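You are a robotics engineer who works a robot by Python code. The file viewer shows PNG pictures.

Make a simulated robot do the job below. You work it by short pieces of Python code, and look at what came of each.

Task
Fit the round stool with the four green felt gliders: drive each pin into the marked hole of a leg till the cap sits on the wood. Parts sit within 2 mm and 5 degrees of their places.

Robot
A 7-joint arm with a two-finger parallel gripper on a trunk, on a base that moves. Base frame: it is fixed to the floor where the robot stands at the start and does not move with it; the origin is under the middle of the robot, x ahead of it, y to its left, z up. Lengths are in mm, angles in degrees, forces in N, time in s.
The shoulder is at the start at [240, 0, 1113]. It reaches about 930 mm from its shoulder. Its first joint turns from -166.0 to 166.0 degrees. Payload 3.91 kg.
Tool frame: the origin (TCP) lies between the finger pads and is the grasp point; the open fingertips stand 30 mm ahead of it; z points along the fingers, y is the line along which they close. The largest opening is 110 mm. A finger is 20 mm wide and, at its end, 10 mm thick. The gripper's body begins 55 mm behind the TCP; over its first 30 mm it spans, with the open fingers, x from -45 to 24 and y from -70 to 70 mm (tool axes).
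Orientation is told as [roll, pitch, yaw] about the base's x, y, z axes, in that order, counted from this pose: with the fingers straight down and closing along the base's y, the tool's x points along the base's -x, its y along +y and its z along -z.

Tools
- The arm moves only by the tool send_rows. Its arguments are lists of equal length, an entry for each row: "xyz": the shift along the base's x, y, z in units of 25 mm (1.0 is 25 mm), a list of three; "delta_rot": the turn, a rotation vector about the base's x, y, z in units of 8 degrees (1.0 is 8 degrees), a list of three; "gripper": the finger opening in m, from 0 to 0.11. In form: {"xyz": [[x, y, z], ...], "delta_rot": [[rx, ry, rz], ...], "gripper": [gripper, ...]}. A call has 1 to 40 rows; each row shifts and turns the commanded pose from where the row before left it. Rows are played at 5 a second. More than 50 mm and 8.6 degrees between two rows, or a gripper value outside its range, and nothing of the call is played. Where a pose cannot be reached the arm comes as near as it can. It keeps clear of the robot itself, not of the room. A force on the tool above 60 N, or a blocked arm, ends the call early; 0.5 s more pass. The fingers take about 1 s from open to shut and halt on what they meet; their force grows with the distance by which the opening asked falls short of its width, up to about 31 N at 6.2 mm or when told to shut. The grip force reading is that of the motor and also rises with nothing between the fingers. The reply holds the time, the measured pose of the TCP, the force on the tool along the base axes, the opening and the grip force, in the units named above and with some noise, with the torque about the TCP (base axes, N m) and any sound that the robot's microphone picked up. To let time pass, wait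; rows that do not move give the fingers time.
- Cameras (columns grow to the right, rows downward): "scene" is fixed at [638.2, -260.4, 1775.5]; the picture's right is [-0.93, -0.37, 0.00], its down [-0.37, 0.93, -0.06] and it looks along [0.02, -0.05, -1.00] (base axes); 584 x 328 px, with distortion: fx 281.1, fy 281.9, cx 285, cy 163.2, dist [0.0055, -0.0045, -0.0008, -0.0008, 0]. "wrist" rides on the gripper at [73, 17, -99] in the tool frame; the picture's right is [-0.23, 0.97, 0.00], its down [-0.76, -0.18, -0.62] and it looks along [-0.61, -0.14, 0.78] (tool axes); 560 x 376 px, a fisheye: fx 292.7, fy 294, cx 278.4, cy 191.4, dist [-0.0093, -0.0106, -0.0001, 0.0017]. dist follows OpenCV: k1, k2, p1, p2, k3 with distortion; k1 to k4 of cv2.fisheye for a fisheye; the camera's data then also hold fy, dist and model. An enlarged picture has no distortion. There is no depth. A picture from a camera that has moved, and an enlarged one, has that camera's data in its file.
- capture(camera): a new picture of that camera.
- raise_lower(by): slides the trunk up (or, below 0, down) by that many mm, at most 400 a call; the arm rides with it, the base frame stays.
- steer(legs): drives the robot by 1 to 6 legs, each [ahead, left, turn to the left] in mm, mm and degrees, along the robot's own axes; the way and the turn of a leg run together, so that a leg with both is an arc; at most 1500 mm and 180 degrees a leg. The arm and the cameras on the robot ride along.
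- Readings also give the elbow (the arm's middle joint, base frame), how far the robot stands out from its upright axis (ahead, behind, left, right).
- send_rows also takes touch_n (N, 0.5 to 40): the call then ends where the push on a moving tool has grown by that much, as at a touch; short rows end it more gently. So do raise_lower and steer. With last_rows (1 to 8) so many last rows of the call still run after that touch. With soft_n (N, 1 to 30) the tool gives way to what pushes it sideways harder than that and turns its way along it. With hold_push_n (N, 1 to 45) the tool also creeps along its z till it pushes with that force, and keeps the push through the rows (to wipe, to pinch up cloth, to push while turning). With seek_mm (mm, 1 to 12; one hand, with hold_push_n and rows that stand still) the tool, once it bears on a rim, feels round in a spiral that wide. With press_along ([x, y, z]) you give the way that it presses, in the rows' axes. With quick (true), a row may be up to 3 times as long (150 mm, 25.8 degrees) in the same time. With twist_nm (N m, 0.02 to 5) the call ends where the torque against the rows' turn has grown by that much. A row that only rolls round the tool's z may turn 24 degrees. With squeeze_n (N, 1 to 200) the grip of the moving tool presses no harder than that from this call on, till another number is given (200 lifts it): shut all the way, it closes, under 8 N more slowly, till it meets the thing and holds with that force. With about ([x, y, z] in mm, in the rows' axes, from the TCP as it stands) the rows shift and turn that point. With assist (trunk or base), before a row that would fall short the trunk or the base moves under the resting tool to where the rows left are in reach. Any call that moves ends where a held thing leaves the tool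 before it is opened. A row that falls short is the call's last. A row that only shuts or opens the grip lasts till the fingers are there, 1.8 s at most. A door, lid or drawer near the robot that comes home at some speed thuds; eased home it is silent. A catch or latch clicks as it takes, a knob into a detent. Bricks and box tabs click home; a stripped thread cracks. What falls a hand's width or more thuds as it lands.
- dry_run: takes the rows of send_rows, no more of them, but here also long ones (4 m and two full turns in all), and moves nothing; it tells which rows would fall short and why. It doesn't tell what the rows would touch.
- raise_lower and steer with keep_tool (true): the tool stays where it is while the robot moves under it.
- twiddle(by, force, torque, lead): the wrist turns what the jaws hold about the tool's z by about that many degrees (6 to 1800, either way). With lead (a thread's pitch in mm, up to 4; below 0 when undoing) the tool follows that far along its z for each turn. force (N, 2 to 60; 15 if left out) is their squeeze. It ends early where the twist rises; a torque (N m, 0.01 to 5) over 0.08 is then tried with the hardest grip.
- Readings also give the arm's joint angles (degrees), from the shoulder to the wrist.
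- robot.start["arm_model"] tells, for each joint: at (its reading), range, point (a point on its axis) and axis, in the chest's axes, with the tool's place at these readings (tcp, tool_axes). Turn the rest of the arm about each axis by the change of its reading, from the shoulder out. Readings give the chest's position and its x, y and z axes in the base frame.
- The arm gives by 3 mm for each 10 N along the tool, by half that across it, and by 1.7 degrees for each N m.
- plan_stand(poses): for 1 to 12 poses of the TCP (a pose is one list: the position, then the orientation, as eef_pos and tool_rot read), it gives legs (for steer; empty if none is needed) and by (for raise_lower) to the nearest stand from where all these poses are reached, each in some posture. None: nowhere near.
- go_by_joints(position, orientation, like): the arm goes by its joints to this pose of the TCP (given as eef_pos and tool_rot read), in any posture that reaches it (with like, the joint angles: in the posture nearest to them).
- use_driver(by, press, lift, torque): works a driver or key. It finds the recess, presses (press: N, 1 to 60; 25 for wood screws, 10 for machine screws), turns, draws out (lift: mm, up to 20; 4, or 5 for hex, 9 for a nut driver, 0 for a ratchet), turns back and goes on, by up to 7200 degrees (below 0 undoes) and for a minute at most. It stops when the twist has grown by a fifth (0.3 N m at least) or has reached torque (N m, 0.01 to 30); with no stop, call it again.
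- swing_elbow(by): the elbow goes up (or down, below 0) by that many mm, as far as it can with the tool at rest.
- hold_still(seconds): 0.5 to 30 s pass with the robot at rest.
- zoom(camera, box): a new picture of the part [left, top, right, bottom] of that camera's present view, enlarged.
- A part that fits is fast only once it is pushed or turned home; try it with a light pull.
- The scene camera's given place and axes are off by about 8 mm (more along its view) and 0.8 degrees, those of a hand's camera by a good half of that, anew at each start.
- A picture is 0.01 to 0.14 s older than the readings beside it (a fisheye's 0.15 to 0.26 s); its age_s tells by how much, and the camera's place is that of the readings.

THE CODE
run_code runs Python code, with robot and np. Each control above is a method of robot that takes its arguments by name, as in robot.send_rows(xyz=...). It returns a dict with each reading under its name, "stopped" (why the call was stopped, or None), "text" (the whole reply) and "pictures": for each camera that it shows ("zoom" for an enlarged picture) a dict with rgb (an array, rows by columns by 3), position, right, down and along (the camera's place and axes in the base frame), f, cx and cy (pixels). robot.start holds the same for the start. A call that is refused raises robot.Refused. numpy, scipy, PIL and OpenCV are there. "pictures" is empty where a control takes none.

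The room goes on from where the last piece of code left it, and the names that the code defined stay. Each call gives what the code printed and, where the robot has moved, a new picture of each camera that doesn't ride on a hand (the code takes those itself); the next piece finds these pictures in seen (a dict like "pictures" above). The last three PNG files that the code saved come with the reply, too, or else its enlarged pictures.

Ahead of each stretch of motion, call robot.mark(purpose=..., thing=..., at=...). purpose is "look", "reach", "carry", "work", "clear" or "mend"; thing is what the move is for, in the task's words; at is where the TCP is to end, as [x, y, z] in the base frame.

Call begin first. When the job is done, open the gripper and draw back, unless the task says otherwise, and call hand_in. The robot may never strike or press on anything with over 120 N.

Request:
begin()

```text
The code runs in /workdir/runs/start0.
time: 0.0
eef_pos: [617.9, 174.9, 987.6]
tool_rot: [0.0, 0.0, 0.0]
contact_force: [-0.6, 1.0, -0.1]
torque: [0.01, 0.03, -0.03]
opening: 110.1
gripper_force: 0.0
joint angles: [-84.5, 92.9, 79.1, 119.4, 82.0, 98.0, 144.3]
elbow: [306.8, 350.3, 1141.9]
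trunk travel left (down, up): [-628.0, 55.0]
robot x, y, heading: [-0.3, 2.1, 0.0]
stands out: [669.0, 340.0, 421.0, 340.0]
chest position: [139.7, 0.1, 1113.3]
chest axes: [[1.0, 0.0, 0.0], [0.0, 1.0, 0.0], [0.0, 0.0, 1.0]]
at 0 s; pictures: scene
```

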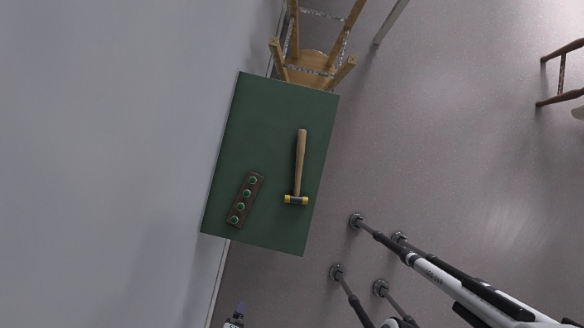

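```python
import json
from PIL import Image
print({k:(v if k not in('pictures',) else list(v.keys())) for k,v in robot.start.items()})
p=robot.start['pictures']['scene']
print({k:v for k,v in p.items() if k!='rgb'})
def save(pic,name):
    Image.fromarray(np.asarray(pic['rgb']).astype('uint8')).save(name)
w=robot.capture(camera='wrist')
print(w['text'])
save(w['pictures']['wrist'],'w0.png')
z=robot.zoom(camera='scene',box=[250,0,390,110]); save(z['pictures']['zoom'],'z0.png'); print({k:v for k,v in z['pictures']['zoom'].items() if k!='rgb'},z['pictures']['zoom']['rgb'].shape)
z2=robot.zoom(camera='scene',box=[190,110,340,260]); save(z2['pictures']['zoom'],'z1.png')
```

```text
{'stopped': None, 'text': 'time: 0.0\neef_pos: [617.9, 174.9, 987.6]\ntool_rot: [0.0, 0.0, 0.0]\ncontact_force: [-0.6, 1.0, -0.1]\ntorque: [0.01, 0.03, -0.03]\nopening: 110.1\ngripper_force: 0.0\njoint angles: [-84.5, 92.9, 79.1, 119.4, 82.0, 98.0, 144.3]\nelbow: [306.8, 350.3, 1141.9]\ntrunk travel left (down, up): [-628.0, 55.0]\nrobot x, y, heading: [-0.3, 2.1, 0.0]\nstands out: [669.0, 340.0, 421.0, 340.0]\nchest position: [139.7, 0.1, 1113.3]\nchest axes: [[1.0, 0.0, 0.0], [0.0, 1.0, 0.0], [0.0, 0.0, 1.0]]', 'time': 0.0, 'eef_pos': [617.9, 174.9, 987.6], 'tool_rot': [0.0, 0.0, 0.0], 'contact_force': [-0.6, 1.0, -0.1], 'torque': [0.01, 0.03, -0.03], 'opening': 110.1, 'gripper_force': 0.0, 'joint angles': [-84.5, 92.9, 79.1, 119.4, 82.0, 98.0, 144.3], 'elbow': [306.8, 350.3, 1141.9], 'trunk travel left (down, up)': [-628.0, 55.0], 'robot x, y, heading': [-0.3, 2.1, 0.0], 'stands out': [669.0, 340.0, 421.0, 340.0], 'chest position': [139.7, 0.1, 1113.3], 'chest axes': [[1.0, 0.0, 0.0], [0.0, 1.0, 0.0], [0.0, 0.0, 1.0]], 'pictures': ['scene', 'wrist'], 'arm_model': {'at': [-84.52, 92.95, 79.06, 119.36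, 82.01, 98.05, 144.32], 'range': [[-164.0, 164.0], [-66.0, 124.0], [-147.0, 147.0], [2.0, 147.0], [-164.0, 164.0], [-115.0, 115.0], [-172.0, 172.0]], 'point': [[100.0, 0.0, 100.0], [100.0, 0.0, 0.0], [110.3, 107.4, 5.6], [168.8, 354.2, 25.2], [281.2, 316.5, 46.2], [478.1, 175.1, 80.4], [478.1, 175.1, 10.4]], 'axis': [[0.0, 0.0, -1.0], [0.9954, -0.0955, 0.0], [0.0953, 0.9941, 0.0514], [0.1937, 0.0322, -0.9805], [0.8043, -0.5775, 0.14], [0.5832, 0.8123, 0.0], [0.0, 0.0, -1.0]], 'slides': [False, False, False, False, False, False, False], 'tcp': [478.1, 175.1, -124.6], 'tool_axes': [[-1.0, 0.0, 0.0], [0.0, 1.0, 0.0], [0.0, 0.0, -1.0]]}}
{'position': array([ 638.2, -260.4, 1775.5]), 'right': array([-0.9282, -0.372 ,  0.    ]), 'down': array([-0.3714,  0.9267, -0.0571]), 'along': array([ 0.0212, -0.053 , -0.9984]), 'f': 281.1, 'cx': 285.0, 'cy': 163.2, 'fy': 281.9, 'dist': array([ 0.0055, -0.0045, -0.0008, -0.0008,  0.    ]), 'model': 'radial', 'age_s': 0.109}
taken
{'position': array([ 638.2, -260.4, 1775.5]), 'right': array([-0.9282, -0.372 ,  0.    ]), 'down': array([-0.3714,  0.9267, -0.0571]), 'along': array([ 0.0212, -0.053 , -0.9984]), 'f': 841.4, 'cx': 187.1, 'cy': 485.8, 'age_s': 0.109} (327, 584, 3)
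at 0 s; pictures: w0.png, z0.png, z1.png
```

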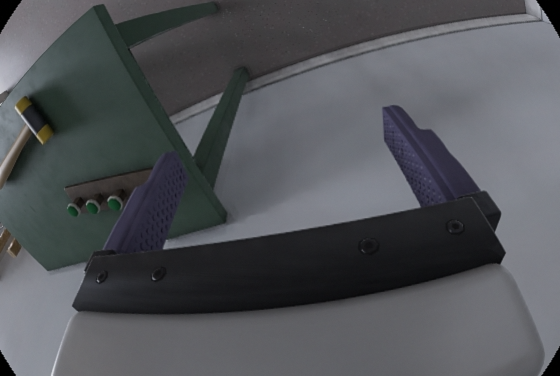

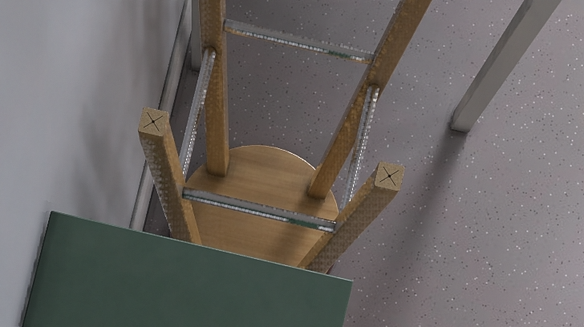

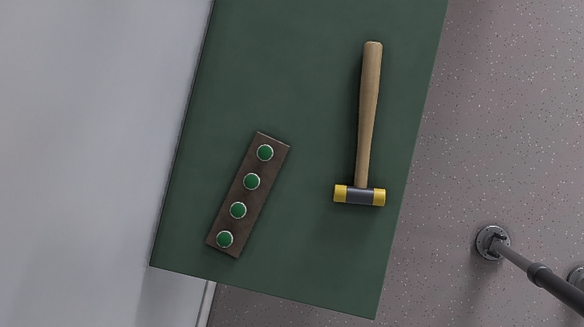

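```python
z=robot.zoom(camera='scene',box=[215,165,295,235]); save(z['pictures']['zoom'],'z0.png'); Z0=z['pictures']['zoom']
z=robot.zoom(camera='scene',box=[260,20,360,80]); save(z['pictures']['zoom'],'z1.png'); Z1=z['pictures']['zoom']
z=robot.zoom(camera='wrist',box=[0,80,160,260]); save(z['pictures']['zoom'],'z2.png'); Z2=z['pictures']['zoom']
for Z in (Z0,Z1,Z2): print({k:v for k,v in Z.items() if k!='rgb'},Z['rgb'].shape)
print({k:v for k,v in w['pictures']['wrist'].items() if k!='rgb'})
```

```text
{'position': array([ 638.2, -260.4, 1775.5]), 'right': array([-0.9282, -0.372 ,  0.    ]), 'down': array([-0.3714,  0.9267, -0.0571]), 'along': array([ 0.0212, -0.053 , -0.9984]), 'f': 1318.5, 'cx': 432.4, 'cy': -8.6, 'age_s': 0.109} (327, 584, 3)
{'position': array([ 638.2, -260.4, 1775.5]), 'right': array([-0.9282, -0.372 ,  0.    ]), 'down': array([-0.3714,  0.9267, -0.0571]), 'along': array([ 0.0212, -0.053 , -0.9984]), 'f': 1543.7, 'cx': 154.4, 'cy': 782.2, 'age_s': 0.109} (327, 584, 3)
{'position': array([ 545. ,  191.4, 1086.1]), 'right': array([ 2.280e-01,  9.736e-01, -1.000e-04]), 'down': array([ 0.7616, -0.1783,  0.623 ]), 'along': array([ 0.6066, -0.1421, -0.7822]), 'f': 477.7, 'cx': 765.1, 'cy': 344.1, 'age_s': 0.233} (560, 560, 3)
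{'position': array([ 545. ,  191.4, 1086.1]), 'right': array([ 2.280e-01,  9.736e-01, -1.000e-04]), 'down': array([ 0.7616, -0.1783,  0.623 ]), 'along': array([ 0.6066, -0.1421, -0.7822]), 'f': 292.7, 'cx': 278.4, 'cy': 191.4, 'fy': 294.0, 'dist': array([-0.0093, -0.0106, -0.0001,  0.0017]), 'model': 'fisheye', 'age_s': 0.233}
at 0 s; pictures: z0.png, z1.png, z2.png
```

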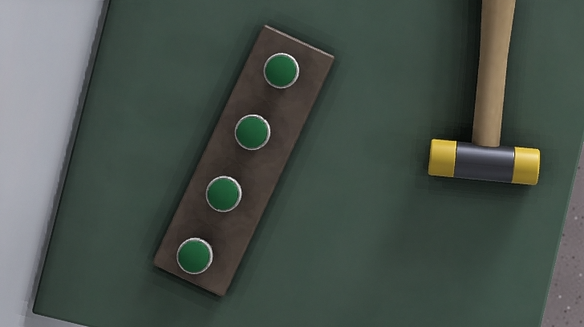

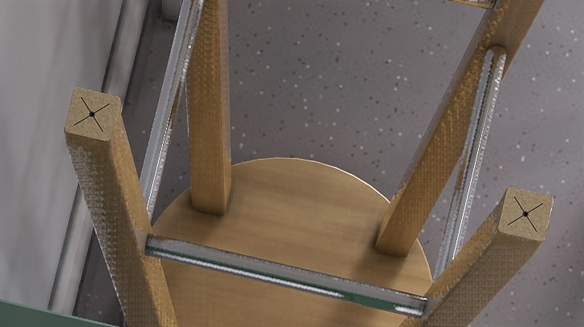

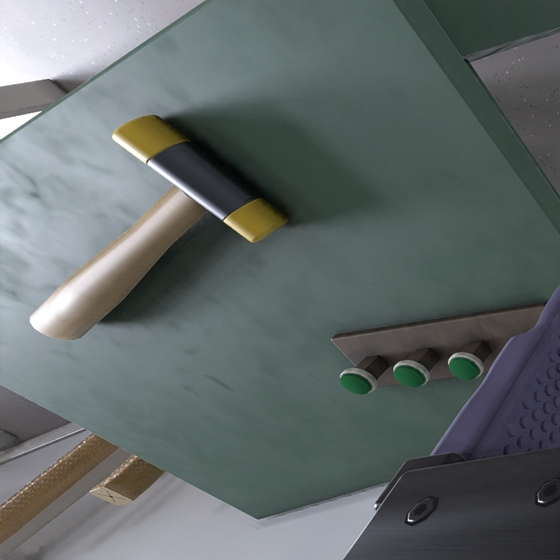

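```python
import cv2
def ray(P,u,v):
    m=P.get('model')
    f=P['f']; fy=P.get('fy',f)
    if m=='fisheye':
        K=np.array([[f,0,P['cx']],[0,fy,P['cy']],[0,0,1.]])
        x,y=cv2.fisheye.undistortPoints(np.array([[[u,v]]],float),K,np.array(P['dist'],float))[0,0]
    elif m=='radial':
        K=np.array([[f,0,P['cx']],[0,fy,P['cy']],[0,0,1.]])
        x,y=cv2.undistortPoints(np.array([[[u,v]]],float),K,np.array(P['dist'],float))[0,0]
    else:
        x=(u-P['cx'])/f;y=(v-P['cy'])/fy
    d=x*np.array(P['right'])+y*np.array(P['down'])+np.array(P['along'])
    return np.array(P['position'],float),d/np.linalg.norm(d)
def tri(rs):
    A=np.zeros((3,3));b=np.zeros(3)
    for o,d in rs:
        M=np.eye(3)-np.outer(d,d);A+=M;b+=M@o
    X=np.linalg.solve(A,b)
    return X,[round(float(np.linalg.norm(np.cross(X-o,d))),1) for o,d in rs]
def atz(P,u,v,z):
    o,d=ray(P,u,v);return o+d*(z-o[2])/d[2]
np.set_printoptions(precision=1,suppress=True)
for a,b in [((281.5,70),(357,382)),((252,132),(410,375)),((223.5,194),(465,367)),((265,27),(333,337)),((334,56),(333,337))]:
    print(tri([ray(Z0,*a),ray(Z2,*b)]))
print('mallet',tri([ray(Z0,485,162),ray(Z2,195,175)]))
print(tri([ray(Z1,92,114),ray(Z2,112,493)]))
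S0=robot.start['pictures']['scene']; W0=w['pictures']['wrist']
print('corners',tri([ray(S0,303,256),ray(W0,101,5)]),tri([ray(S0,200,232),ray(W0,227,217)]),tri([ray(S0,239.5,71.5),ray(Z2,259,518)]))
```

```text
(array([ 741.3, -216.5,  783.4]), [1.2, 1.2])
(array([ 744.2, -165.4,  784.1]), [1.2, 1.2])
(array([ 746.8, -114.8,  783.7]), [0.9, 0.9])
(array([ 743.3, -248.3,  742.8]), [29.0, 29.0])
(array([ 710.9, -240.2,  751.1]), [1.3, 1.3])
mallet (array([ 569.9, -208.3,  762.6]), [4.0, 4.0])
(array([ 870.3, -732.5,  730.7]), [3.5, 3.5])
corners (array([473.5, -25.6, 729. ]), [0.5, 0.5]) (array([853.7,  31.9, 733.8]), [2.0, 2.0]) (array([ 942.9, -570.5,  744.4]), [2.5, 2.5])
at 0 s; pictures: none, as the robot has not moved
```

```python
for z in (720,735,750):
    A=atz(Z1,92,114,z);B=atz(Z1,525,213,z);print(z,A,B,np.linalg.norm(A-B))
print('seat leg bases',atz(Z1,208,205,35),atz(Z1,392,245,35))
print('table',[atz(S0,*p,735) for p in [(303,256),(200,232),(239.5,71.5),(340,95)]])
print('gliders',[atz(Z0,*p,784) for p in [(281.5,70),(252,132),(223.5,194),(194.5,256)]])
z=robot.zoom(camera='scene',box=[265,120,335,215]); save(z['pictures']['zoom'],'z0.png'); Z3=z['pictures']['zoom']
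z=robot.zoom(camera='scene',box=[290,0,584,170]); save(z['pictures']['zoom'],'z1.png'); Z4=z['pictures']['zoom']
z=robot.zoom(camera='scene',box=[200,170,584,328]); save(z['pictures']['zoom'],'z2.png'); Z5=z['pictures']['zoom']
print(Z3['f'])
r=robot.plan_stand(poses=[[750,-65,815,0,0,0],[741,-217,815,0,0,0],[870,-732,790,0,0,0],[600,-775,790,0,0,0],[910,-1010,790,0,0,0],[640,-1050,790,0,0,0]])
print(r['text'])
```

```text
720 [ 876.1 -736.4  720. ] [ 568.3 -783.1  720. ] 311.31537925469115
735 [ 872.7 -729.6  735. ] [ 569.3 -775.7  735. ] 306.89119101326975
750 [ 869.4 -722.9  750. ] [ 570.3 -768.3  750. ] 302.4670027718482
seat leg bases [ 865.9 -995.1   35. ] [  651.7 -1030.1    35. ]
table [array([473.9, -26.9, 735. ]), array([855.,  33., 735.]), array([ 948. , -572.4,  735. ]), array([ 563.6, -630. ,  735. ])]
gliders [array([ 742.4, -216. ,  784. ]), array([ 745.4, -164.9,  784. ]), array([ 747.7, -114.4,  784. ]), array([750.3, -63.9, 784. ])]
971.6
legs: [[225.0, -450.0, 0.0], [0.0, 0.0, -15.0]]
by: 0.0
at 0 s; pictures: scene, z0.png, z1.png, z2.png
```

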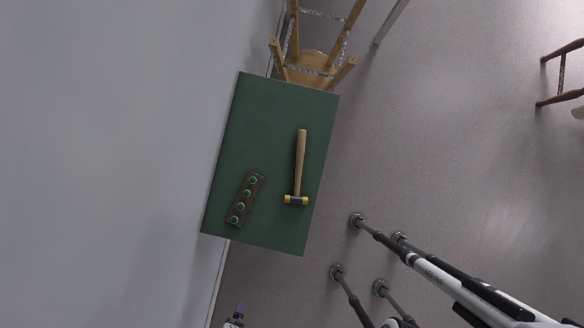

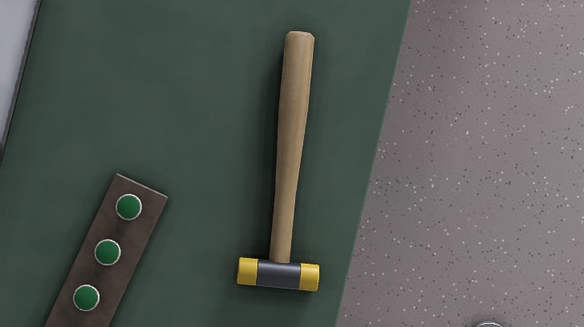

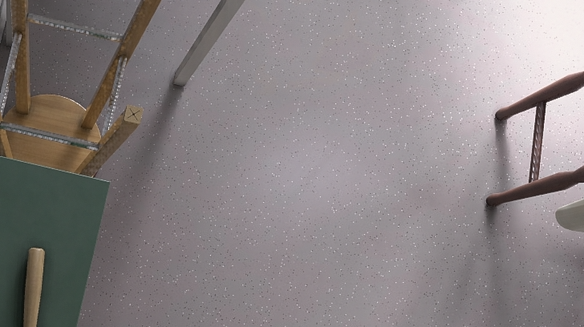

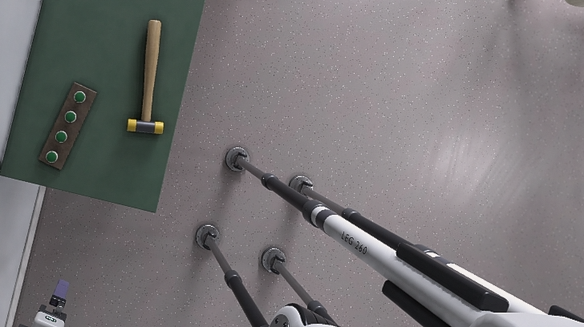

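```python
robot.mark(purpose='reach',thing='green felt glider',at=[750,-390,987])
r=robot.steer(legs=[[116,-665,8.5]])
print(r['text'])
W1=robot.capture(camera='wrist')['pictures']['wrist']; save(W1,'w1.png')
print({k:v for k,v in W1.items() if k!='rgb'})
```

```text
time: 5.4
eef_pos: [752.3, -372.7, 988.5]
tool_rot: [0.0, 0.0, 8.7]
contact_force: [0.3, -0.5, -0.8]
torque: [-0.01, 0.03, 0.0]
opening: 110.1
gripper_force: 0.2
joint angles: [-84.5, 93.0, 79.1, 119.4, 82.0, 98.1, 144.3]
elbow: [418.5, -246.0, 1137.3]
trunk travel left (down, up): [-628.0, 55.0]
robot x, y, heading: [169.8, -642.4, 9.0]
stands out: [669.0, 340.0, 421.0, 340.0]
chest position: [305.5, -619.9, 1114.4]
chest axes: [[0.9884, 0.1521, 0.0001], [-0.1521, 0.9884, 0.0004], [0.0, -0.0005, 1.0]]
{'position': array([ 677.3, -368.3, 1087.1]), 'right': array([0.1, 1. , 0. ]), 'down': array([ 0.8, -0.1,  0.6]), 'along': array([ 0.6, -0. , -0.8]), 'f': 292.7, 'cx': 278.4, 'cy': 191.4, 'fy': 294.0, 'dist': array([-0., -0., -0.,  0.]), 'model': 'fisheye', 'age_s': 0.228}
at 5 s; pictures: scene, w1.png
```

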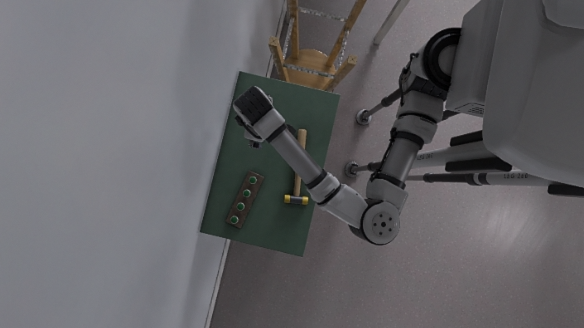

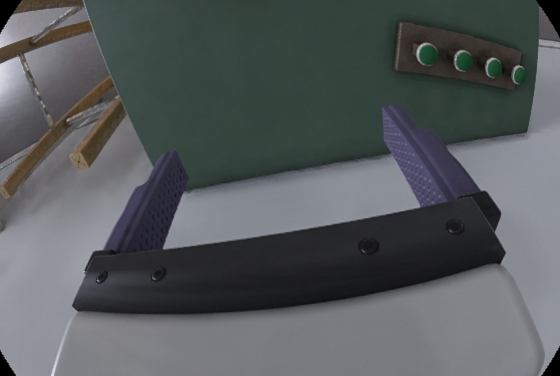

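```python
np.set_printoptions(precision=3,suppress=True)
def zm(box,name,cam='wrist'):
    Z=robot.zoom(camera=cam,box=box)['pictures']['zoom']; save(Z,name); return Z
Za=zm([390,0,540,120],'z0.png'); Zb=zm([0,110,120,230],'z1.png'); Zc=zm([405,30,465,80],'z2.png')
for Z in (Za,Zb,Zc): print({k:v for k,v in Z.items() if k!='rgb'},Z['rgb'].shape)
print({k:v for k,v in W1.items() if k!='rgb'})
```

```text
{'position': array([ 677.3, -368.3, 1087.1]), 'right': array([0.075, 0.997, 0.   ]), 'down': array([ 0.78 , -0.059,  0.624]), 'along': array([ 0.622, -0.047, -0.782]), 'f': 297.4, 'cx': -78.1, 'cy': 637.7, 'age_s': 0.228} (560, 560, 3)
{'position': array([ 677.3, -368.3, 1087.1]), 'right': array([0.075, 0.997, 0.   ]), 'down': array([ 0.78 , -0.059,  0.624]), 'along': array([ 0.622, -0.047, -0.782]), 'f': 606.9, 'cx': 927.0, 'cy': 353.2, 'age_s': 0.228} (560, 560, 3)
{'position': array([ 677.3, -368.3, 1087.1]), 'right': array([0.075, 0.997, 0.   ]), 'down': array([ 0.78 , -0.059,  0.624]), 'along': array([ 0.622, -0.047, -0.782]), 'f': 1494.0, 'cx': -732.5, 'cy': 1157.1, 'age_s': 0.228} (560, 560, 3)
{'position': array([ 677.3, -368.3, 1087.1]), 'right': array([0.075, 0.997, 0.   ]), 'down': array([ 0.78 , -0.059,  0.624]), 'along': array([ 0.622, -0.047, -0.782]), 'f': 292.7, 'cx': 278.4, 'cy': 191.4, 'fy': 294.0, 'dist': array([-0.009, -0.011, -0.   ,  0.002]), 'model': 'fisheye', 'age_s': 0.228}
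at 5 s; pictures: z0.png, z1.png, z2.png
```

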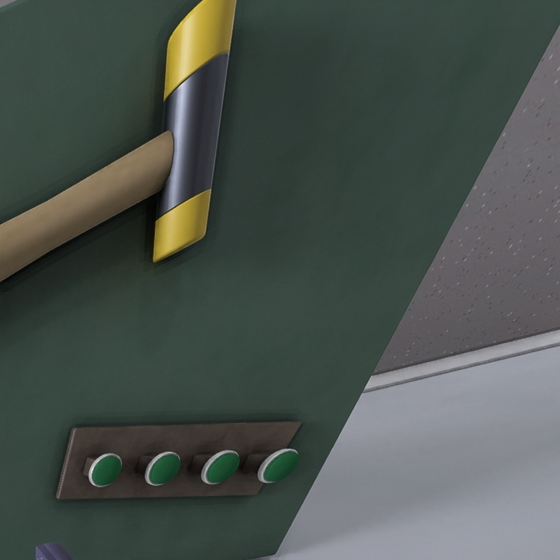

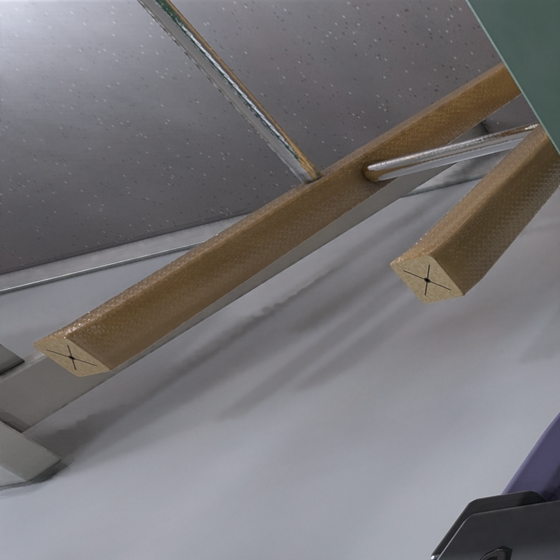

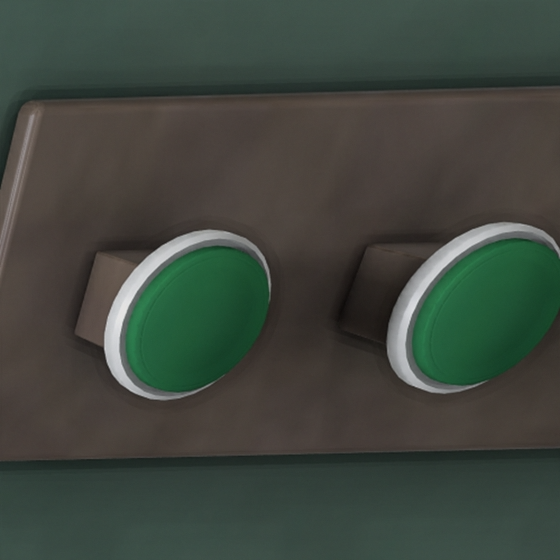

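```python
from scipy.optimize import least_squares
from scipy.spatial.transform import Rotation as Rot
def camR(P):
    R=np.array([P['right'],P['down'],P['along']],float).T
    U,_,Vt=np.linalg.svd(R); return U@Vt
def proj(P,X,d=None):
    R=camR(P);o=np.array(P['position'],float)
    if d is not None:
        o=o+R@d[3:6]; R=R@Rot.from_rotvec(np.radians(d[:3])).as_matrix()
    c=(np.atleast_2d(X)-o)@R
    if P.get('model')=='fisheye':
        K=np.array([[P['f'],0,P['cx']],[0,P['fy'],P['cy']],[0,0,1.]])
        return cv2.fisheye.distortPoints((c[:,:2]/c[:,2:]).reshape(-1,1,2),K,np.array(P['dist'],float)).reshape(-1,2).squeeze()
    return np.stack([P['f']*c[:,0]/c[:,2]+P['cx'],P.get('fy',P['f'])*c[:,1]/c[:,2]+P['cy']],1).squeeze()
def green_blobs(P,minA=150):
    im=np.asarray(P['rgb']).astype(np.float32)
    im=cv2.GaussianBlur(im,(0,0),0.8)
    g=(im[...,1]-im[...,0])/(im[...,1]+im[...,0]+1)
    m=(g>0.3).astype(np.uint8)
    cs,_=cv2.findContours(m,cv2.RETR_EXTERNAL,cv2.CHAIN_APPROX_NONE)
    return [c[:,0,:].astype(float) for c in cs if cv2.contourArea(c)>minA]
def circ_on_plane(P,c,z):
    pts=np.array([atz(P,u,v,z)[:2] for u,v in c])
    A=np.c_[2*pts,np.ones(len(pts))];s=np.linalg.lstsq(A,(pts**2).sum(1),rcond=None)[0]
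    r=np.sqrt(s[2]+s[0]**2+s[1]**2)
    return np.array([s[0],s[1],z]),r,np.std(np.linalg.norm(pts-s[:2],axis=1))
OBS=[]
Gnom=np.array([[742.4,-216,783],[745.4,-165,783],[747.7,-114.4,783],[750.3,-64,783]])
for nm,P,cam in (('Z0',Z0,'s'),('Z2',Z2,'w'),('Za',Za,'w')):
    for c in green_blobs(P):
        X,r,sd=circ_on_plane(P,c,783); i=int(np.argmin(np.linalg.norm(Gnom-X,axis=1)))
        print(nm,i,X,round(r,2),round(sd,2))
        OBS.append((cam,P,proj(P,X),'G%d'%i))
OBS+= [('s',Z1,np.array([92,114.]),'A'),('s',Z1,np.array([525,213.5]),'B'),('w',Z2,np.array([112,493.]),'A'),('w',Zb,np.array([427.5,280.]),'A'),('w',Zb,np.array([72,357.]),'D')]
for k in ('G0','G1','G2','A'):
    print(k,tri([ray(P,*uv) for c,P,uv,n in OBS if n==k]),tri([ray(P,*uv) for c,P,uv,n in OBS if n==k and c=='w']))
print(atz(Zb,72,357,735))
for i in range(4):
    q=robot.capture(camera='wrist'); print(q['pictures']['wrist']['position'],q['pictures']['wrist']['along'],list(q.keys()))
```

```text
Z0 3 [751.071 -63.416 783.   ] 10.38 0.21
Z0 2 [ 748.456 -114.035  783.   ] 10.38 0.2
Z0 1 [ 745.943 -164.649  783.   ] 10.41 0.2
Z0 0 [ 743.262 -215.383  783.   ] 10.32 0.2
Z2 0 [ 741.738 -220.385  783.   ] 11.3 0.54
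Z2 1 [ 744.866 -169.096  783.   ] 11.17 0.51
Z2 2 [ 747.764 -118.021  783.   ] 11.16 0.52
Za 0 [ 739.258 -205.55   783.   ] 10.74 0.35
Za 1 [ 742.108 -153.821  783.   ] 10.95 0.37
Za 2 [ 744.871 -101.953  783.   ] 11.19 0.47
Za 3 [747.892 -50.103 783.   ] 11.5 0.58
G0 (array([ 739.323, -212.697,  790.161]), [4.4, 1.9, 3.4]) (array([ 737.215, -209.886,  790.782]), [0.5, 0.5])
G1 (array([ 742.087, -162.423,  790.397]), [4.2, 1.9, 3.3]) (array([ 740.03 , -159.636,  791.003]), [0.4, 0.4])
G2 (array([ 744.655, -112.268,  790.72 ]), [4.1, 1.9, 3.3]) (array([ 742.62 , -109.515,  791.388]), [0.4, 0.4])
A (array([ 870.884, -730.708,  730.129]), [3.0, 4.6, 3.3]) (array([ 865.249, -720.461,  736.038]), [2.7, 2.7])
[  913.164 -1025.406   735.   ]
[ 677.3 -368.3 1087.1] [ 0.622 -0.047 -0.782] ['stopped', 'text', 'taken', 'pictures']
[ 677.3 -368.3 1087.1] [ 0.622 -0.047 -0.782] ['stopped', 'text', 'taken', 'pictures']
[ 677.3 -368.3 1087.1] [ 0.622 -0.047 -0.782] ['stopped', 'text', 'taken', 'pictures']
[ 677.3 -368.3 1087.1] [ 0.622 -0.047 -0.782] ['stopped', 'text', 'taken', 'pictures']
at 5 s; pictures: none, as the robot has not moved
```

```python
R0=np.diag([-1.,1,-1])
def Rof(rpy): return Rot.from_euler('xyz',rpy,degrees=True).as_matrix()@R0
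def rpyof(R): return Rot.from_matrix(R@R0.T).as_euler('xyz',degrees=True)
ST={'r':r}
def cur(): 
    r=ST['r']; return np.array(r['eef_pos'],float),Rof(r['tool_rot'])
def brief(r):
    print('t',r.get('time'),'pos',r.get('eef_pos'),'rot',r.get('tool_rot'),'F',r.get('contact_force'),'T',r.get('torque'),'open',r.get('opening'),'gf',r.get('gripper_force'),'stopped',r.get('stopped'))
def path_rows(way,g0,g1,vmax=35.,wmax=7.,p0=None,Rs=None,nmin=2,smooth=True):
    # way: list of (pos,R); flowing path through the way points, eased at both ends
    if p0 is None: p0,Rs=cur()
    P=[p0]+[np.array(w[0],float) for w in way]; Q=[Rs]+[w[1] for w in way]
    L=[max(np.linalg.norm(P[i+1]-P[i])/vmax,np.degrees(Rot.from_matrix(Q[i+1]@Q[i].T).magnitude())/wmax,1e-6) for i in range(len(way))]
    T=np.r_[0,np.cumsum(L)]
    n=max(nmin,int(np.ceil(T[-1]))+(2 if smooth and T[-1]>1.5 else 0))
    wgt=np.ones(n)
    if smooth and n>=4: wgt[[0,-1]]=0.35; wgt[[1,-2]]=np.minimum(wgt[[1,-2]],0.75)
    s=np.r_[0,np.cumsum(wgt)]/wgt.sum()*T[-1]
    ps=[];qs=[]
    for t in s:
        i=min(np.searchsorted(T,t,side='right')-1,len(way)-1); a=(t-T[i])/L[i]
        ps.append(P[i]+a*(P[i+1]-P[i])); qs.append(Rot.from_rotvec(a*Rot.from_matrix(Q[i+1]@Q[i].T).as_rotvec()).as_matrix()@Q[i])
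    xyz=[((ps[i+1]-ps[i])/25).tolist() for i in range(n)]
    dr=[(np.degrees(Rot.from_matrix(qs[i+1]@qs[i].T).as_rotvec())/8).tolist() for i in range(n)]
    gr=[float(g0+(g1-g0)*(i+1)/n) for i in range(n)]
    return dict(xyz=xyz,delta_rot=dr,gripper=gr)
def send(rows,**kw):
    r=robot.send_rows(**rows,**kw); ST['r']=r; ST['g']=rows['gripper'][-1]; brief(r); return r
ST['g']=0.11
def go(way,g=None,vmax=35.,wmax=7.,nmin=2,**kw):
    if g is None: g=ST['g']
    return send(path_rows(way,ST['g'],g,vmax,wmax,nmin=nmin),**kw)
Rd=Rof([0,0,8.7])
robot.mark(purpose='reach',thing='green felt glider',at=[738,-211,865])
r=go([([738,-225,900],Rd),([738,-211,865],Rd)],g=0.044)
print(r['text'], r['pictures'].keys())
W2=robot.capture(camera='wrist')['pictures']['wrist']; save(W2,'w2.png')
Zd=zm([180,40,380,240],'z0.png'); Ze=zm([230,70,310,150],'z1.png')
```

```text
Traceback (most recent call last):
  File "code8", line 35, in <module>
    r=go([([738,-225,900],Rd),([738,-211,865],Rd)],g=0.044)
  File "code8", line 32, in go
    return send(path_rows(way,ST['g'],g,vmax,wmax,nmin=nmin),**kw)
                ~~~~~~~~~^^^^^^^^^^^^^^^^^^^^^^^^^^^^^^^^^^^
  File "code8", line 11, in path_rows
    if p0 is None: p0,Rs=cur()
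                         ~~~^^
  File "code8", line 6, in cur
    r=ST['r']; return np.array(r['eef_pos'],float),Rof(r['tool_rot'])
                               ~^^^^^^^^^^^
IndexError: invalid index to scalar variable.
at 5 s; pictures: none, as the robot has not moved
```

```python
ST['r']={'eef_pos':[752.3,-372.7,988.5],'tool_rot':[0,0,8.7]}
robot.mark(purpose='reach',thing='green felt glider',at=[738,-211,865])
r=go([([738,-225,900],Rd),([738,-211,865],Rd)],g=0.044)
print(r['text'], r['pictures'].keys())
W2=robot.capture(camera='wrist')['pictures']['wrist']; save(W2,'w2.png')
Zd=zm([180,40,380,240],'z0.png'); Ze=zm([230,70,310,150],'z1.png')
```

```text
t 7.6 pos [737.7, -211.4, 864.4] rot [-0.2, 0.2, 8.6] F [-0.4, 0.5, -1.3] T [0.02, 0.01, -0.02] open 43.8 gf 0.1 stopped None
time: 7.6
eef_pos: [737.7, -211.4, 864.4]
tool_rot: [-0.2, 0.2, 8.6]
contact_force: [-0.4, 0.5, -1.3]
torque: [0.02, 0.01, -0.02]
opening: 43.8
gripper_force: 0.1
joint angles: [-91.1, 84.7, 91.8, 99.9, 95.4, 89.2, 171.2]
elbow: [378.0, -245.9, 1076.7]
joints allow a turn about the tool's z of: [0.0, -350.0]
trunk travel left (down, up): [-628.0, 55.0]
robot x, y, heading: [169.7, -642.2, 9.0]
stands out: [675.0, 340.0, 424.0, 340.0]
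chest position: [305.5, -619.4, 1114.3]
chest axes: [[0.9884, 0.1522, -0.0001], [-0.1522, 0.9884, 0.0], [0.0, 0.0, 1.0]] dict_keys([])
at 8 s; pictures: scene, w2.png, z0.png, z1.png
```

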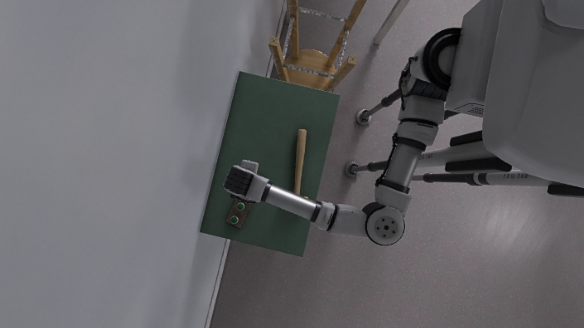

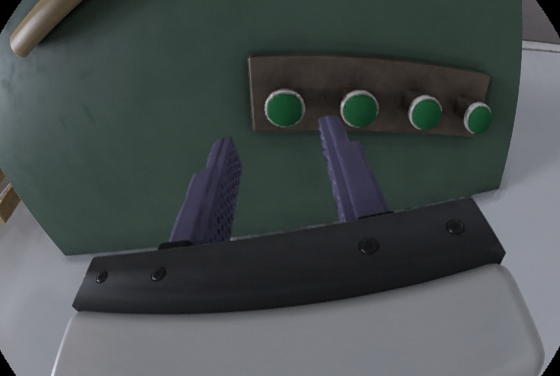

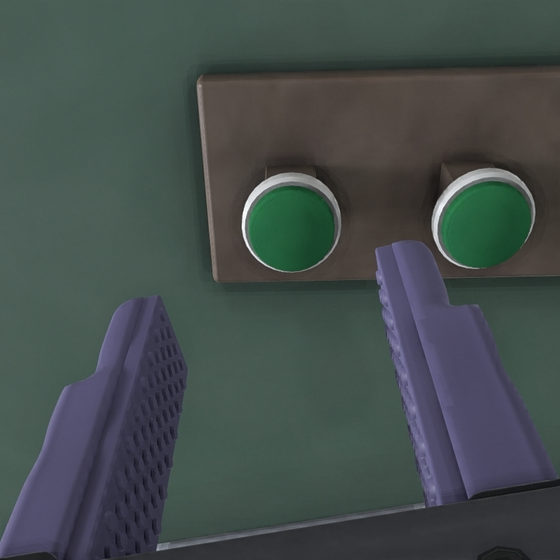

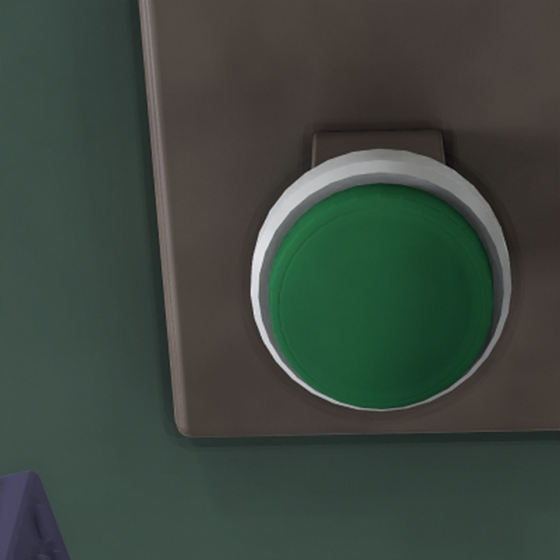

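```python
p,R=cur()
def t2b(x): 
    p,R=cur(); return p+np.atleast_2d(x)@R.T
print('cam in tool',R.T@(W2['position']-p), (R.T@camR(W2)))
for s in (-1,1):
    for x in (10,-10):
        print(s,x,proj(Zd,t2b([x,s*21.9,30])),proj(Zd,t2b([x,s*31.9,30])))
Zf=zm([200,125,260,185],'z0.png'); Zg=zm([300,100,360,160],'z1.png'); Zh=zm([250,70,510,150],'z2.png')
for Z in (Zf,Zg):
  for s in (-1,1):
    for x in (10,-10):
        print(s,x,proj(Z,t2b([x,s*21.9,30])))
for c in green_blobs(Zh):
    print(circ_on_plane(Zh,c,787))
for c in green_blobs(Ze):
    print(circ_on_plane(Ze,c,787))
```

```text
cam in tool [ 74.491  16.941 -97.7  ] [[-0.227 -0.76  -0.608]
 [ 0.974 -0.178 -0.141]
 [-0.001 -0.625  0.781]]
-1 10 [160.45  312.843] [114.312 322.614]
-1 -10 [189.861 390.602] [147.015 398.928]
1 10 [373.6   267.706] [424.956 256.831]
1 -10 [386.974 352.302] [434.263 343.114]
-1 10 [299.954 204.833]
-1 -10 [386.799 434.439]
1 10 [929.34   71.552]
1 -10 [968.831 321.346]
-1 10 [-445.946  393.533]
-1 -10 [-359.101  623.139]
1 10 [183.44  260.252]
1 -10 [222.931 510.046]
(array([ 735.182, -207.546,  787.   ]), np.float64(10.808892402904409), np.float64(0.1950784565527472))
(array([ 738.037, -157.643,  787.   ]), np.float64(10.914866731169507), np.float64(0.20640983568056))
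(array([ 740.9  , -107.507,  787.   ]), np.float64(11.179166914401126), np.float64(0.281536883968947))
(array([743.776, -57.166, 787.   ]), np.float64(11.509343502212783), np.float64(0.41565547035809525))
(array([ 735.37 , -207.417,  787.   ]), np.float64(11.286038240497541), np.float64(0.16249216039674058))
at 8 s; pictures: z0.png, z1.png, z2.png
```

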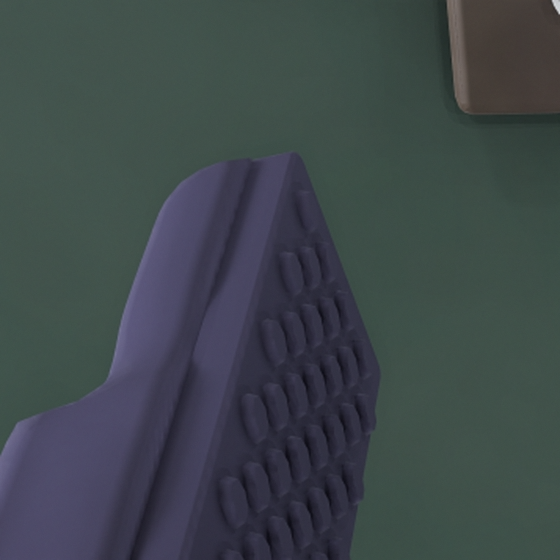

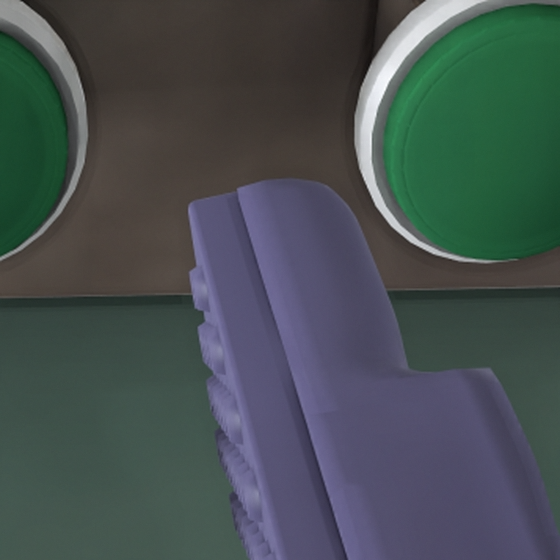

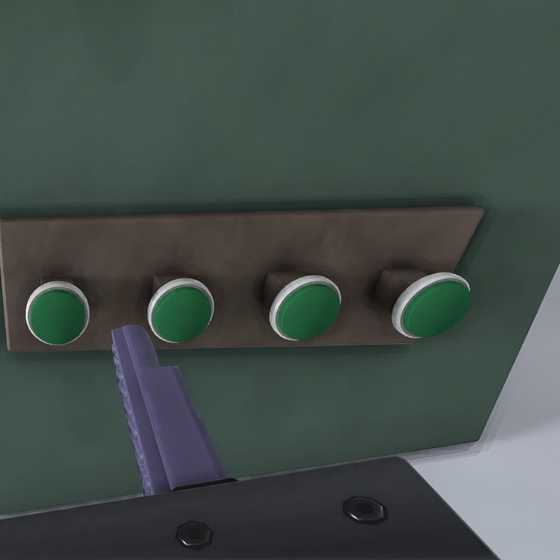

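```python
Rm=R0.T@camR(W0); tm=np.array([73,16.9,-98.7])
def toolpose(P):
    Rt=camR(P)@Rm.T; return np.array(P['position'])-Rt@tm,Rt
for P in (W0,W1,W2):
    a,b=toolpose(P); print(a,rpyof(b))
for c in green_blobs(Zh):
    X,rr,sd=circ_on_plane(Zh,c,787); i=int(np.argmin(np.linalg.norm(Gnom-X,axis=1)))
    OBS.append(('w',Zh,proj(Zh,X),'G%d'%i))
big=cv2.resize(np.asarray(W1['rgb'])[90:170,150:230],None,fx=7,fy=7,interpolation=cv2.INTER_CUBIC)
big2=cv2.resize(np.asarray(W1['rgb'])[80:160,360:440],None,fx=7,fy=7,interpolation=cv2.INTER_CUBIC)
Image.fromarray(np.hstack([big,big2]).astype('uint8')).save('z0.png')
FOBS=[(Zf,np.array([296,153.]),1,-1,43.8),(Zf,np.array([380,372.]),-1,-1,43.8),(Zg,np.array([190,203.]),1,1,43.8),
      (W1,np.array([177,151.]),1,-1,110),(W1,np.array([384,108.]),1,1,110)]
def angres(P,X,uv,d):
    R=camR(P);o=np.array(P['position'],float)+R@d[3:6]; R2=R@Rot.from_rotvec(np.radians(d[:3])).as_matrix()
    c=R2.T@(X-o); dist=np.linalg.norm(c); m=R.T@ray(P,*uv)[1]
    e=np.cross(c/dist,m); return e,dist
def BA(verbose=True,fw=1.):
    names=sorted({o[3] for o in OBS})
    X0=[]
    for n in names:
        rs=[ray(P,*uv) for c,P,uv,k,*_ in OBS if k==n]
        if len(rs)>1: X0.append(tri(rs)[0])
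        else: o,d=rs[0]; X0.append(o+d*(735-o[2])/d[2])
    X0=np.array(X0)
    def f(x):
        dw,ds,fe,fwid=x[:6],x[6:12],x[12],x[13]; X=x[14:].reshape(-1,3); out=[]
        for c,P,uv,k,*_ in OBS:
            e,dist=angres(P,X[names.index(k)],uv,dw if c=='w' else ds)
            out+=list(e*dist/(0.2+dist*0.0012))
        for P,uv,sx,sy,op in FOBS:
            a,b=toolpose(P); e,dist=angres(P,a+b@np.array([sx*fwid,sy*(op/2+fe),30]),uv,dw)
            out+=list(fw*e*dist/(0.25 if 'model' not in P else 0.6))
        out+=list(dw[:3]/0.4)+list(dw[3:]/3)+list(ds[:3]/0.6)+list(ds[3:]/6)+[fe/0.7,(fwid-10)/0.7]+list(((X-X0)/300).ravel())
        return np.array(out)
    s=least_squares(f,np.r_[np.zeros(13),10,X0.ravel()])
    C=np.linalg.inv(s.jac.T@s.jac); sd=np.sqrt(np.diag(C))
    global DW,DS,PT
    DW,DS=s.x[:6],s.x[6:12]; PT={n:s.x[14+3*i:17+3*i] for i,n in enumerate(names)}
    if verbose:
        print('cost',round(s.cost,1),'n',len(OBS),'DW',DW,sd[:6],'DS',DS,'fe,fw',s.x[12:14])
        for i,n in enumerate(names): print(n,PT[n].round(2),sd[14+3*i:17+3*i].round(2),[round(float(np.linalg.norm(e)*d),1) for e,d in [angres(P,PT[n],uv,DW if c=='w' else DS) for c,P,uv,k,*_ in OBS if k==n]])
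BA()
```

```text
[618.  174.5 987.4] [0. 0. 0.]
[ 752.114 -373.713  988.46 ] [ 0.    -0.047  8.882]
[ 736.427 -211.38   863.551] [-0.14   0.071  8.655]
cost 18.8 n 20 DW [ 1.146 -0.003 -0.297  0.073  5.8   -0.367] [0.134 0.083 0.068 0.276 0.468 1.558] DS [-0.192  0.174 -0.176  0.932  4.563 -3.977] fe,fw [0.459 9.378]
A [ 868.84 -726.7   730.19] [1.92 2.96 3.29] [0.8, 3.4, 1.3]
B [ 563.35 -771.65  733.58] [ 18.74 132.4  268.58] [0.0]
D [  913.04 -1025.57   735.22] [ 88.78 251.99 136.47] [0.0]
G0 [ 735.75 -208.2   790.39] [0.86 0.42 1.58] [1.1, 0.8, 0.5, 0.4]
G1 [ 738.16 -158.39  791.05] [0.86 0.5  1.56] [0.5, 0.6, 0.1, 0.3]
G2 [ 740.61 -108.63  791.43] [0.86 0.59 1.52] [0.2, 0.6, 0.5, 0.4]
G3 [743.14 -58.67 791.36] [1.15 1.72 2.45] [0.6, 1.0, 0.5]
at 8 s; pictures: z0.png
```

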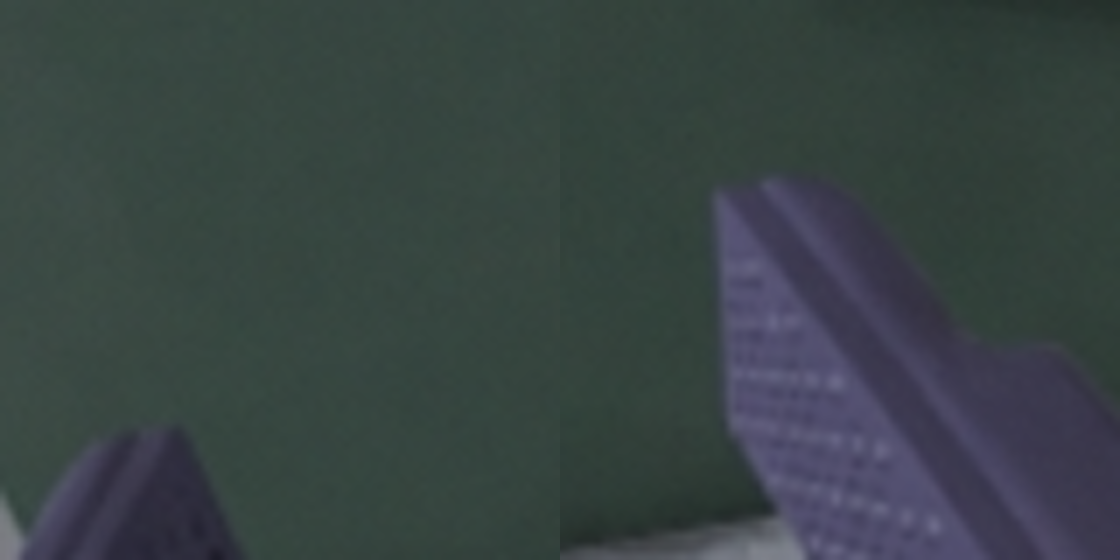

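```python
FOBS=FOBS[:3]+[(W1,np.array([175.3,150.7]),1,-1,110),(W1,np.array([381.9,106.7]),1,1,110),(W1,np.array([383.9,140.7]),-1,1,110)]
BA(); 
for P,uv,sx,sy,op in FOBS:
    a,b=toolpose(P); e,dist=angres(P,a+b@np.array([sx*9.5,sy*(op/2+0.5),30]),uv,DW); print(e*dist)
BA(fw=0.01)
for i in range(3):
    q=robot.hold_still(seconds=0.5); brief(q); P=robot.capture(camera='wrist')['pictures']['wrist']; a,b=toolpose(P); print(a,rpyof(b))
```

```text
cost 17.9 n 20 DW [ 1.141  0.004 -0.288  0.177  5.901 -0.944] [0.134 0.083 0.068 0.275 0.455 1.413] DS [-0.196  0.179 -0.175  0.978  4.732 -4.363] fe,fw [0.497 9.477]
A [ 868.6  -726.53  730.63] [1.89 2.95 3.23] [0.9, 3.4, 1.3]
B [ 563.09 -771.64  733.59] [ 18.76 132.39 268.58] [0.0]
D [  912.89 -1025.74   735.45] [ 88.78 251.97 136.5 ] [0.0]
G0 [ 735.52 -208.03  790.88] [0.81 0.42 1.48] [1.1, 0.8, 0.5, 0.4]
G1 [ 737.93 -158.2   791.54] [0.81 0.49 1.46] [0.5, 0.6, 0.1, 0.3]
G2 [ 740.39 -108.44  791.92] [0.81 0.58 1.42] [0.1, 0.6, 0.6, 0.4]
G3 [742.9  -58.51 791.92] [1.1  1.72 2.38] [0.6, 1.0, 0.5]
[-0.189 -0.131 -0.056]
[0.138 0.101 0.026]
[0.034 0.127 0.028]
[-0.099  0.132 -0.018]
[ 0.411 -0.371 -0.272]
[-0.127 -0.318 -0.01 ]
cost 13.5 n 20 DW [ 1.162 -0.02  -0.316 -1.613  0.4    0.651] [0.139 0.09  0.074 2.797 2.841 2.79 ] DS [-0.227  0.358 -0.207  1.898  4.041 -1.944] fe,fw [ 0.001 10.003]
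A [ 865.4  -728.98  725.55] [3.48 3.98 4.3 ] [0.6, 3.4, 1.2]
B [ 559.64 -772.3   734.19] [ 19.77 132.6  268.44] [0.0]
D [  908.69 -1025.45   732.17] [ 88.8  252.05 136.41] [0.0]
G0 [ 732.04 -209.67  785.97] [2.84 2.78 2.94] [1.1, 0.7, 0.5, 0.4]
G1 [ 734.46 -159.78  786.58] [2.82 2.79 2.94] [0.4, 0.6, 0.1, 0.2]
G2 [ 736.91 -109.95  786.92] [2.8  2.81 2.92] [0.2, 0.6, 0.5, 0.4]
G3 [739.45 -59.9  786.81] [2.9  3.3  3.57] [0.7, 1.0, 0.5]
t 8.1 pos [737.7, -211.6, 864.7] rot [-0.1, 0.1, 8.6] F [-0.3, 0.2, 0.3] T [-0.04, -0.02, -0.04] open 43.8 gf 0.0 stopped None
[ 736.512 -211.532  863.907] [-0.088  0.015  8.689]
t 8.6 pos [737.8, -211.6, 864.8] rot [-0.1, 0.1, 8.6] F [-0.1, 0.1, 0.0] T [0.0, 0.01, 0.0] open 43.8 gf 0.0 stopped None
[ 736.513 -211.521  863.906] [-0.081  0.014  8.688]
t 9.1 pos [737.8, -211.6, 864.8] rot [-0.1, 0.1, 8.6] F [-0.1, -0.3, -0.3] T [-0.01, 0.01, -0.01] open 43.8 gf 0.1 stopped None
[ 736.513 -211.517  863.906] [-0.083  0.014  8.693]
at 9 s; pictures: scene
```

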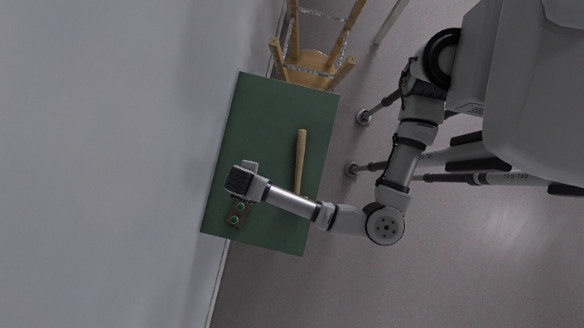

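```python
BA(verbose=False)
ST['r']=q
Rd=Rof([0,0,15])
robot.mark(purpose='reach',thing='green felt glider',at=[736.8,-208.1,814])
r=go([([736.8,-208.1,835],Rd),([736.8,-208.1,814],Rd)],g=0.040,vmax=15,touch_n=None) if False else go([([736.8,-208.1,835],Rd),([736.8,-208.1,814],Rd)],g=0.040,vmax=15)
print(r['joint angles'])
W3=robot.capture(camera='wrist')['pictures']['wrist']; save(W3,'w3.png'); a,b=toolpose(W3); print(a,rpyof(b))
Zi=zm([215,85,345,215],'z0.png'); Zj=zm([245,110,315,180],'z1.png')
```

```text
t 10.7 pos [737.3, -208.7, 813.6] rot [-0.3, 0.1, 15.0] F [-0.7, -0.2, 0.7] T [-0.01, 0.0, -0.02] open 40.6 gf 0.1 stopped None
[-91.0, 80.2, 95.4, 97.7, 100.3, 86.0, 166.2]
[ 736.353 -207.948  813.445] [-0.156  0.001 15.032]
at 11 s; pictures: scene, w3.png, z0.png, z1.png
```

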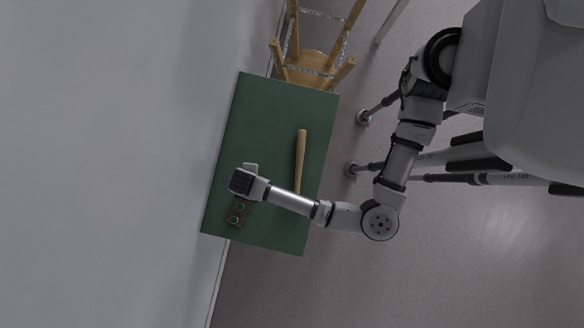

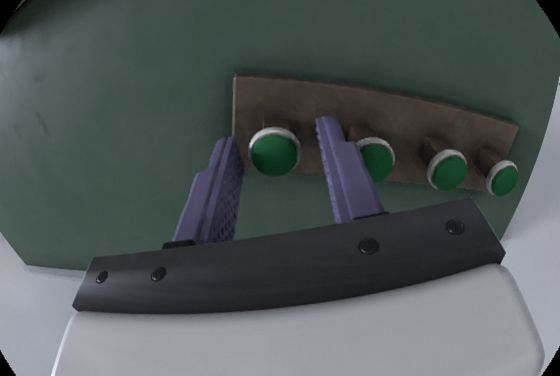

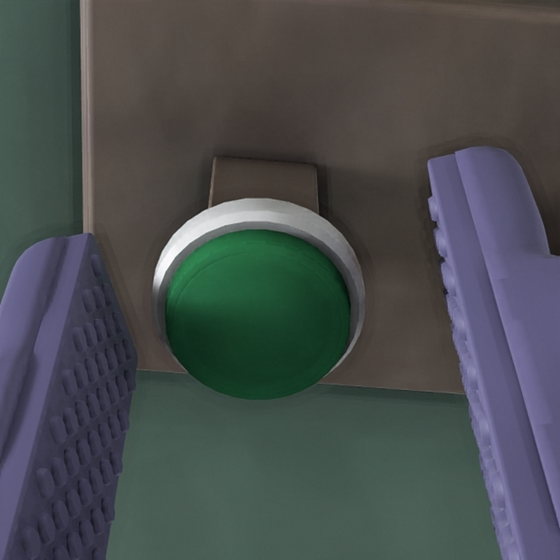

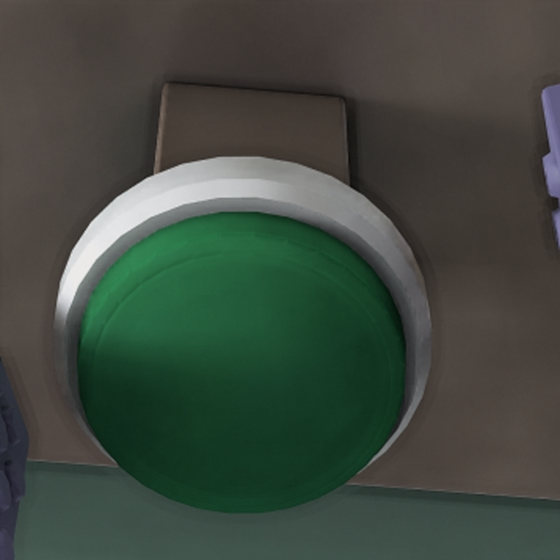

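```python
def cray(P,u,v,d=None):
    if d is None: d=DW
    R=camR(P); o,dd=ray(P,u,v)
    return o+R@d[3:6], R@Rot.from_rotvec(np.radians(d[:3])).as_matrix()@R.T@dd
def catz(P,u,v,z):
    o,d=cray(P,u,v); return o+d*(z-o[2])/d[2]
def gmask(P,thr=0.27):
    im=cv2.GaussianBlur(np.asarray(P['rgb']).astype(np.float32),(0,0),1.2)
    return ((im[...,1]-im[...,0])/(im[...,1]+im[...,0]+1)>thr).astype(np.uint8)
def blobs(m,minA=300):
    cs,_=cv2.findContours(m,cv2.RETR_EXTERNAL,cv2.CHAIN_APPROX_NONE)
    return [c[:,0,:].astype(float) for c in cs if cv2.contourArea(c)>minA]
Zk=zm([420,130,530,210],'z2.png')
for P in (Zj,Zi,Zk):
  for c in blobs(gmask(P),3000):
    X,rr,sd=circ_on_plane(P,c,787); i=int(np.argmin(np.linalg.norm(Gnom-X,axis=1))); print(i,X,rr,sd)
    if P is not Zi and sd<0.6: OBS.append(('w',P,proj(P,X),'G%d'%i))
BA()
a,b=toolpose(W3); print('G0 in tool',b.T@(PT['G0']-a))
# overlay circles
def overlay(P,circs,name):
    im=np.asarray(P['rgb']).astype('uint8').copy()
    th=np.linspace(0,2*np.pi,60)
    for c,rr,col in circs:
        pts=proj(P,c+rr*np.c_[np.cos(th),np.sin(th),0*th],DW)
        for u,v in pts: cv2.circle(im,(int(round(u)),int(round(v))),1,col,-1)
    Image.fromarray(im).save(name)
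g=PT['G0']
overlay(Zj,[(g+[0,0,1.5],10.3,(255,0,0)),(g+[0,0,-1.5],11,(255,255,0)),(g+[0,0,-5.5],12.5,(0,255,255))],'z0.png')
```

```text
0 [ 738.927 -209.988  787.   ] 11.92514514719276 0.2796584652573037
0 [ 738.898 -210.011  787.   ] 11.860389156106704 0.28801227806661955
3 [747.708 -54.303 787.   ] 12.652590967731484 0.5927884610804245
2 [ 744.789 -106.401  787.   ] 12.265698594771427 0.42829982375348913
cost 63.6 n 23 DW [ 0.535  0.002 -0.213  0.204  4.216 -0.47 ] [0.11  0.076 0.064 0.253 0.4   1.397] DS [-0.202  0.114 -0.183  0.339  3.602 -0.52 ] fe,fw [0.356 9.464]
A [ 868.83 -722.6   735.52] [1.89 2.89 3.14] [0.5, 3.3, 1.2]
B [ 565.57 -770.45  732.84] [ 18.47 132.25 268.67] [0.0]
D [  914.89 -1025.66   736.61] [ 89.96 252.06 135.56] [0.0]
G0 [ 737.2  -209.    792.63] [0.8  0.3  1.43] [0.8, 0.4, 0.8, 2.3, 1.5]
G1 [ 739.18 -158.6   791.76] [0.81 0.47 1.44] [1.1, 1.6, 1.1, 1.0]
G2 [ 742.31 -109.47  792.86] [0.77 0.53 1.35] [0.3, 0.8, 0.3, 1.8, 1.3]
G3 [744.27 -60.82 794.04] [0.99 1.36 1.79] [1.3, 0.9, 1.7, 1.1]
G0 in tool [-0.544 -1.182 20.819]
at 11 s; pictures: z2.png, z0.png
```

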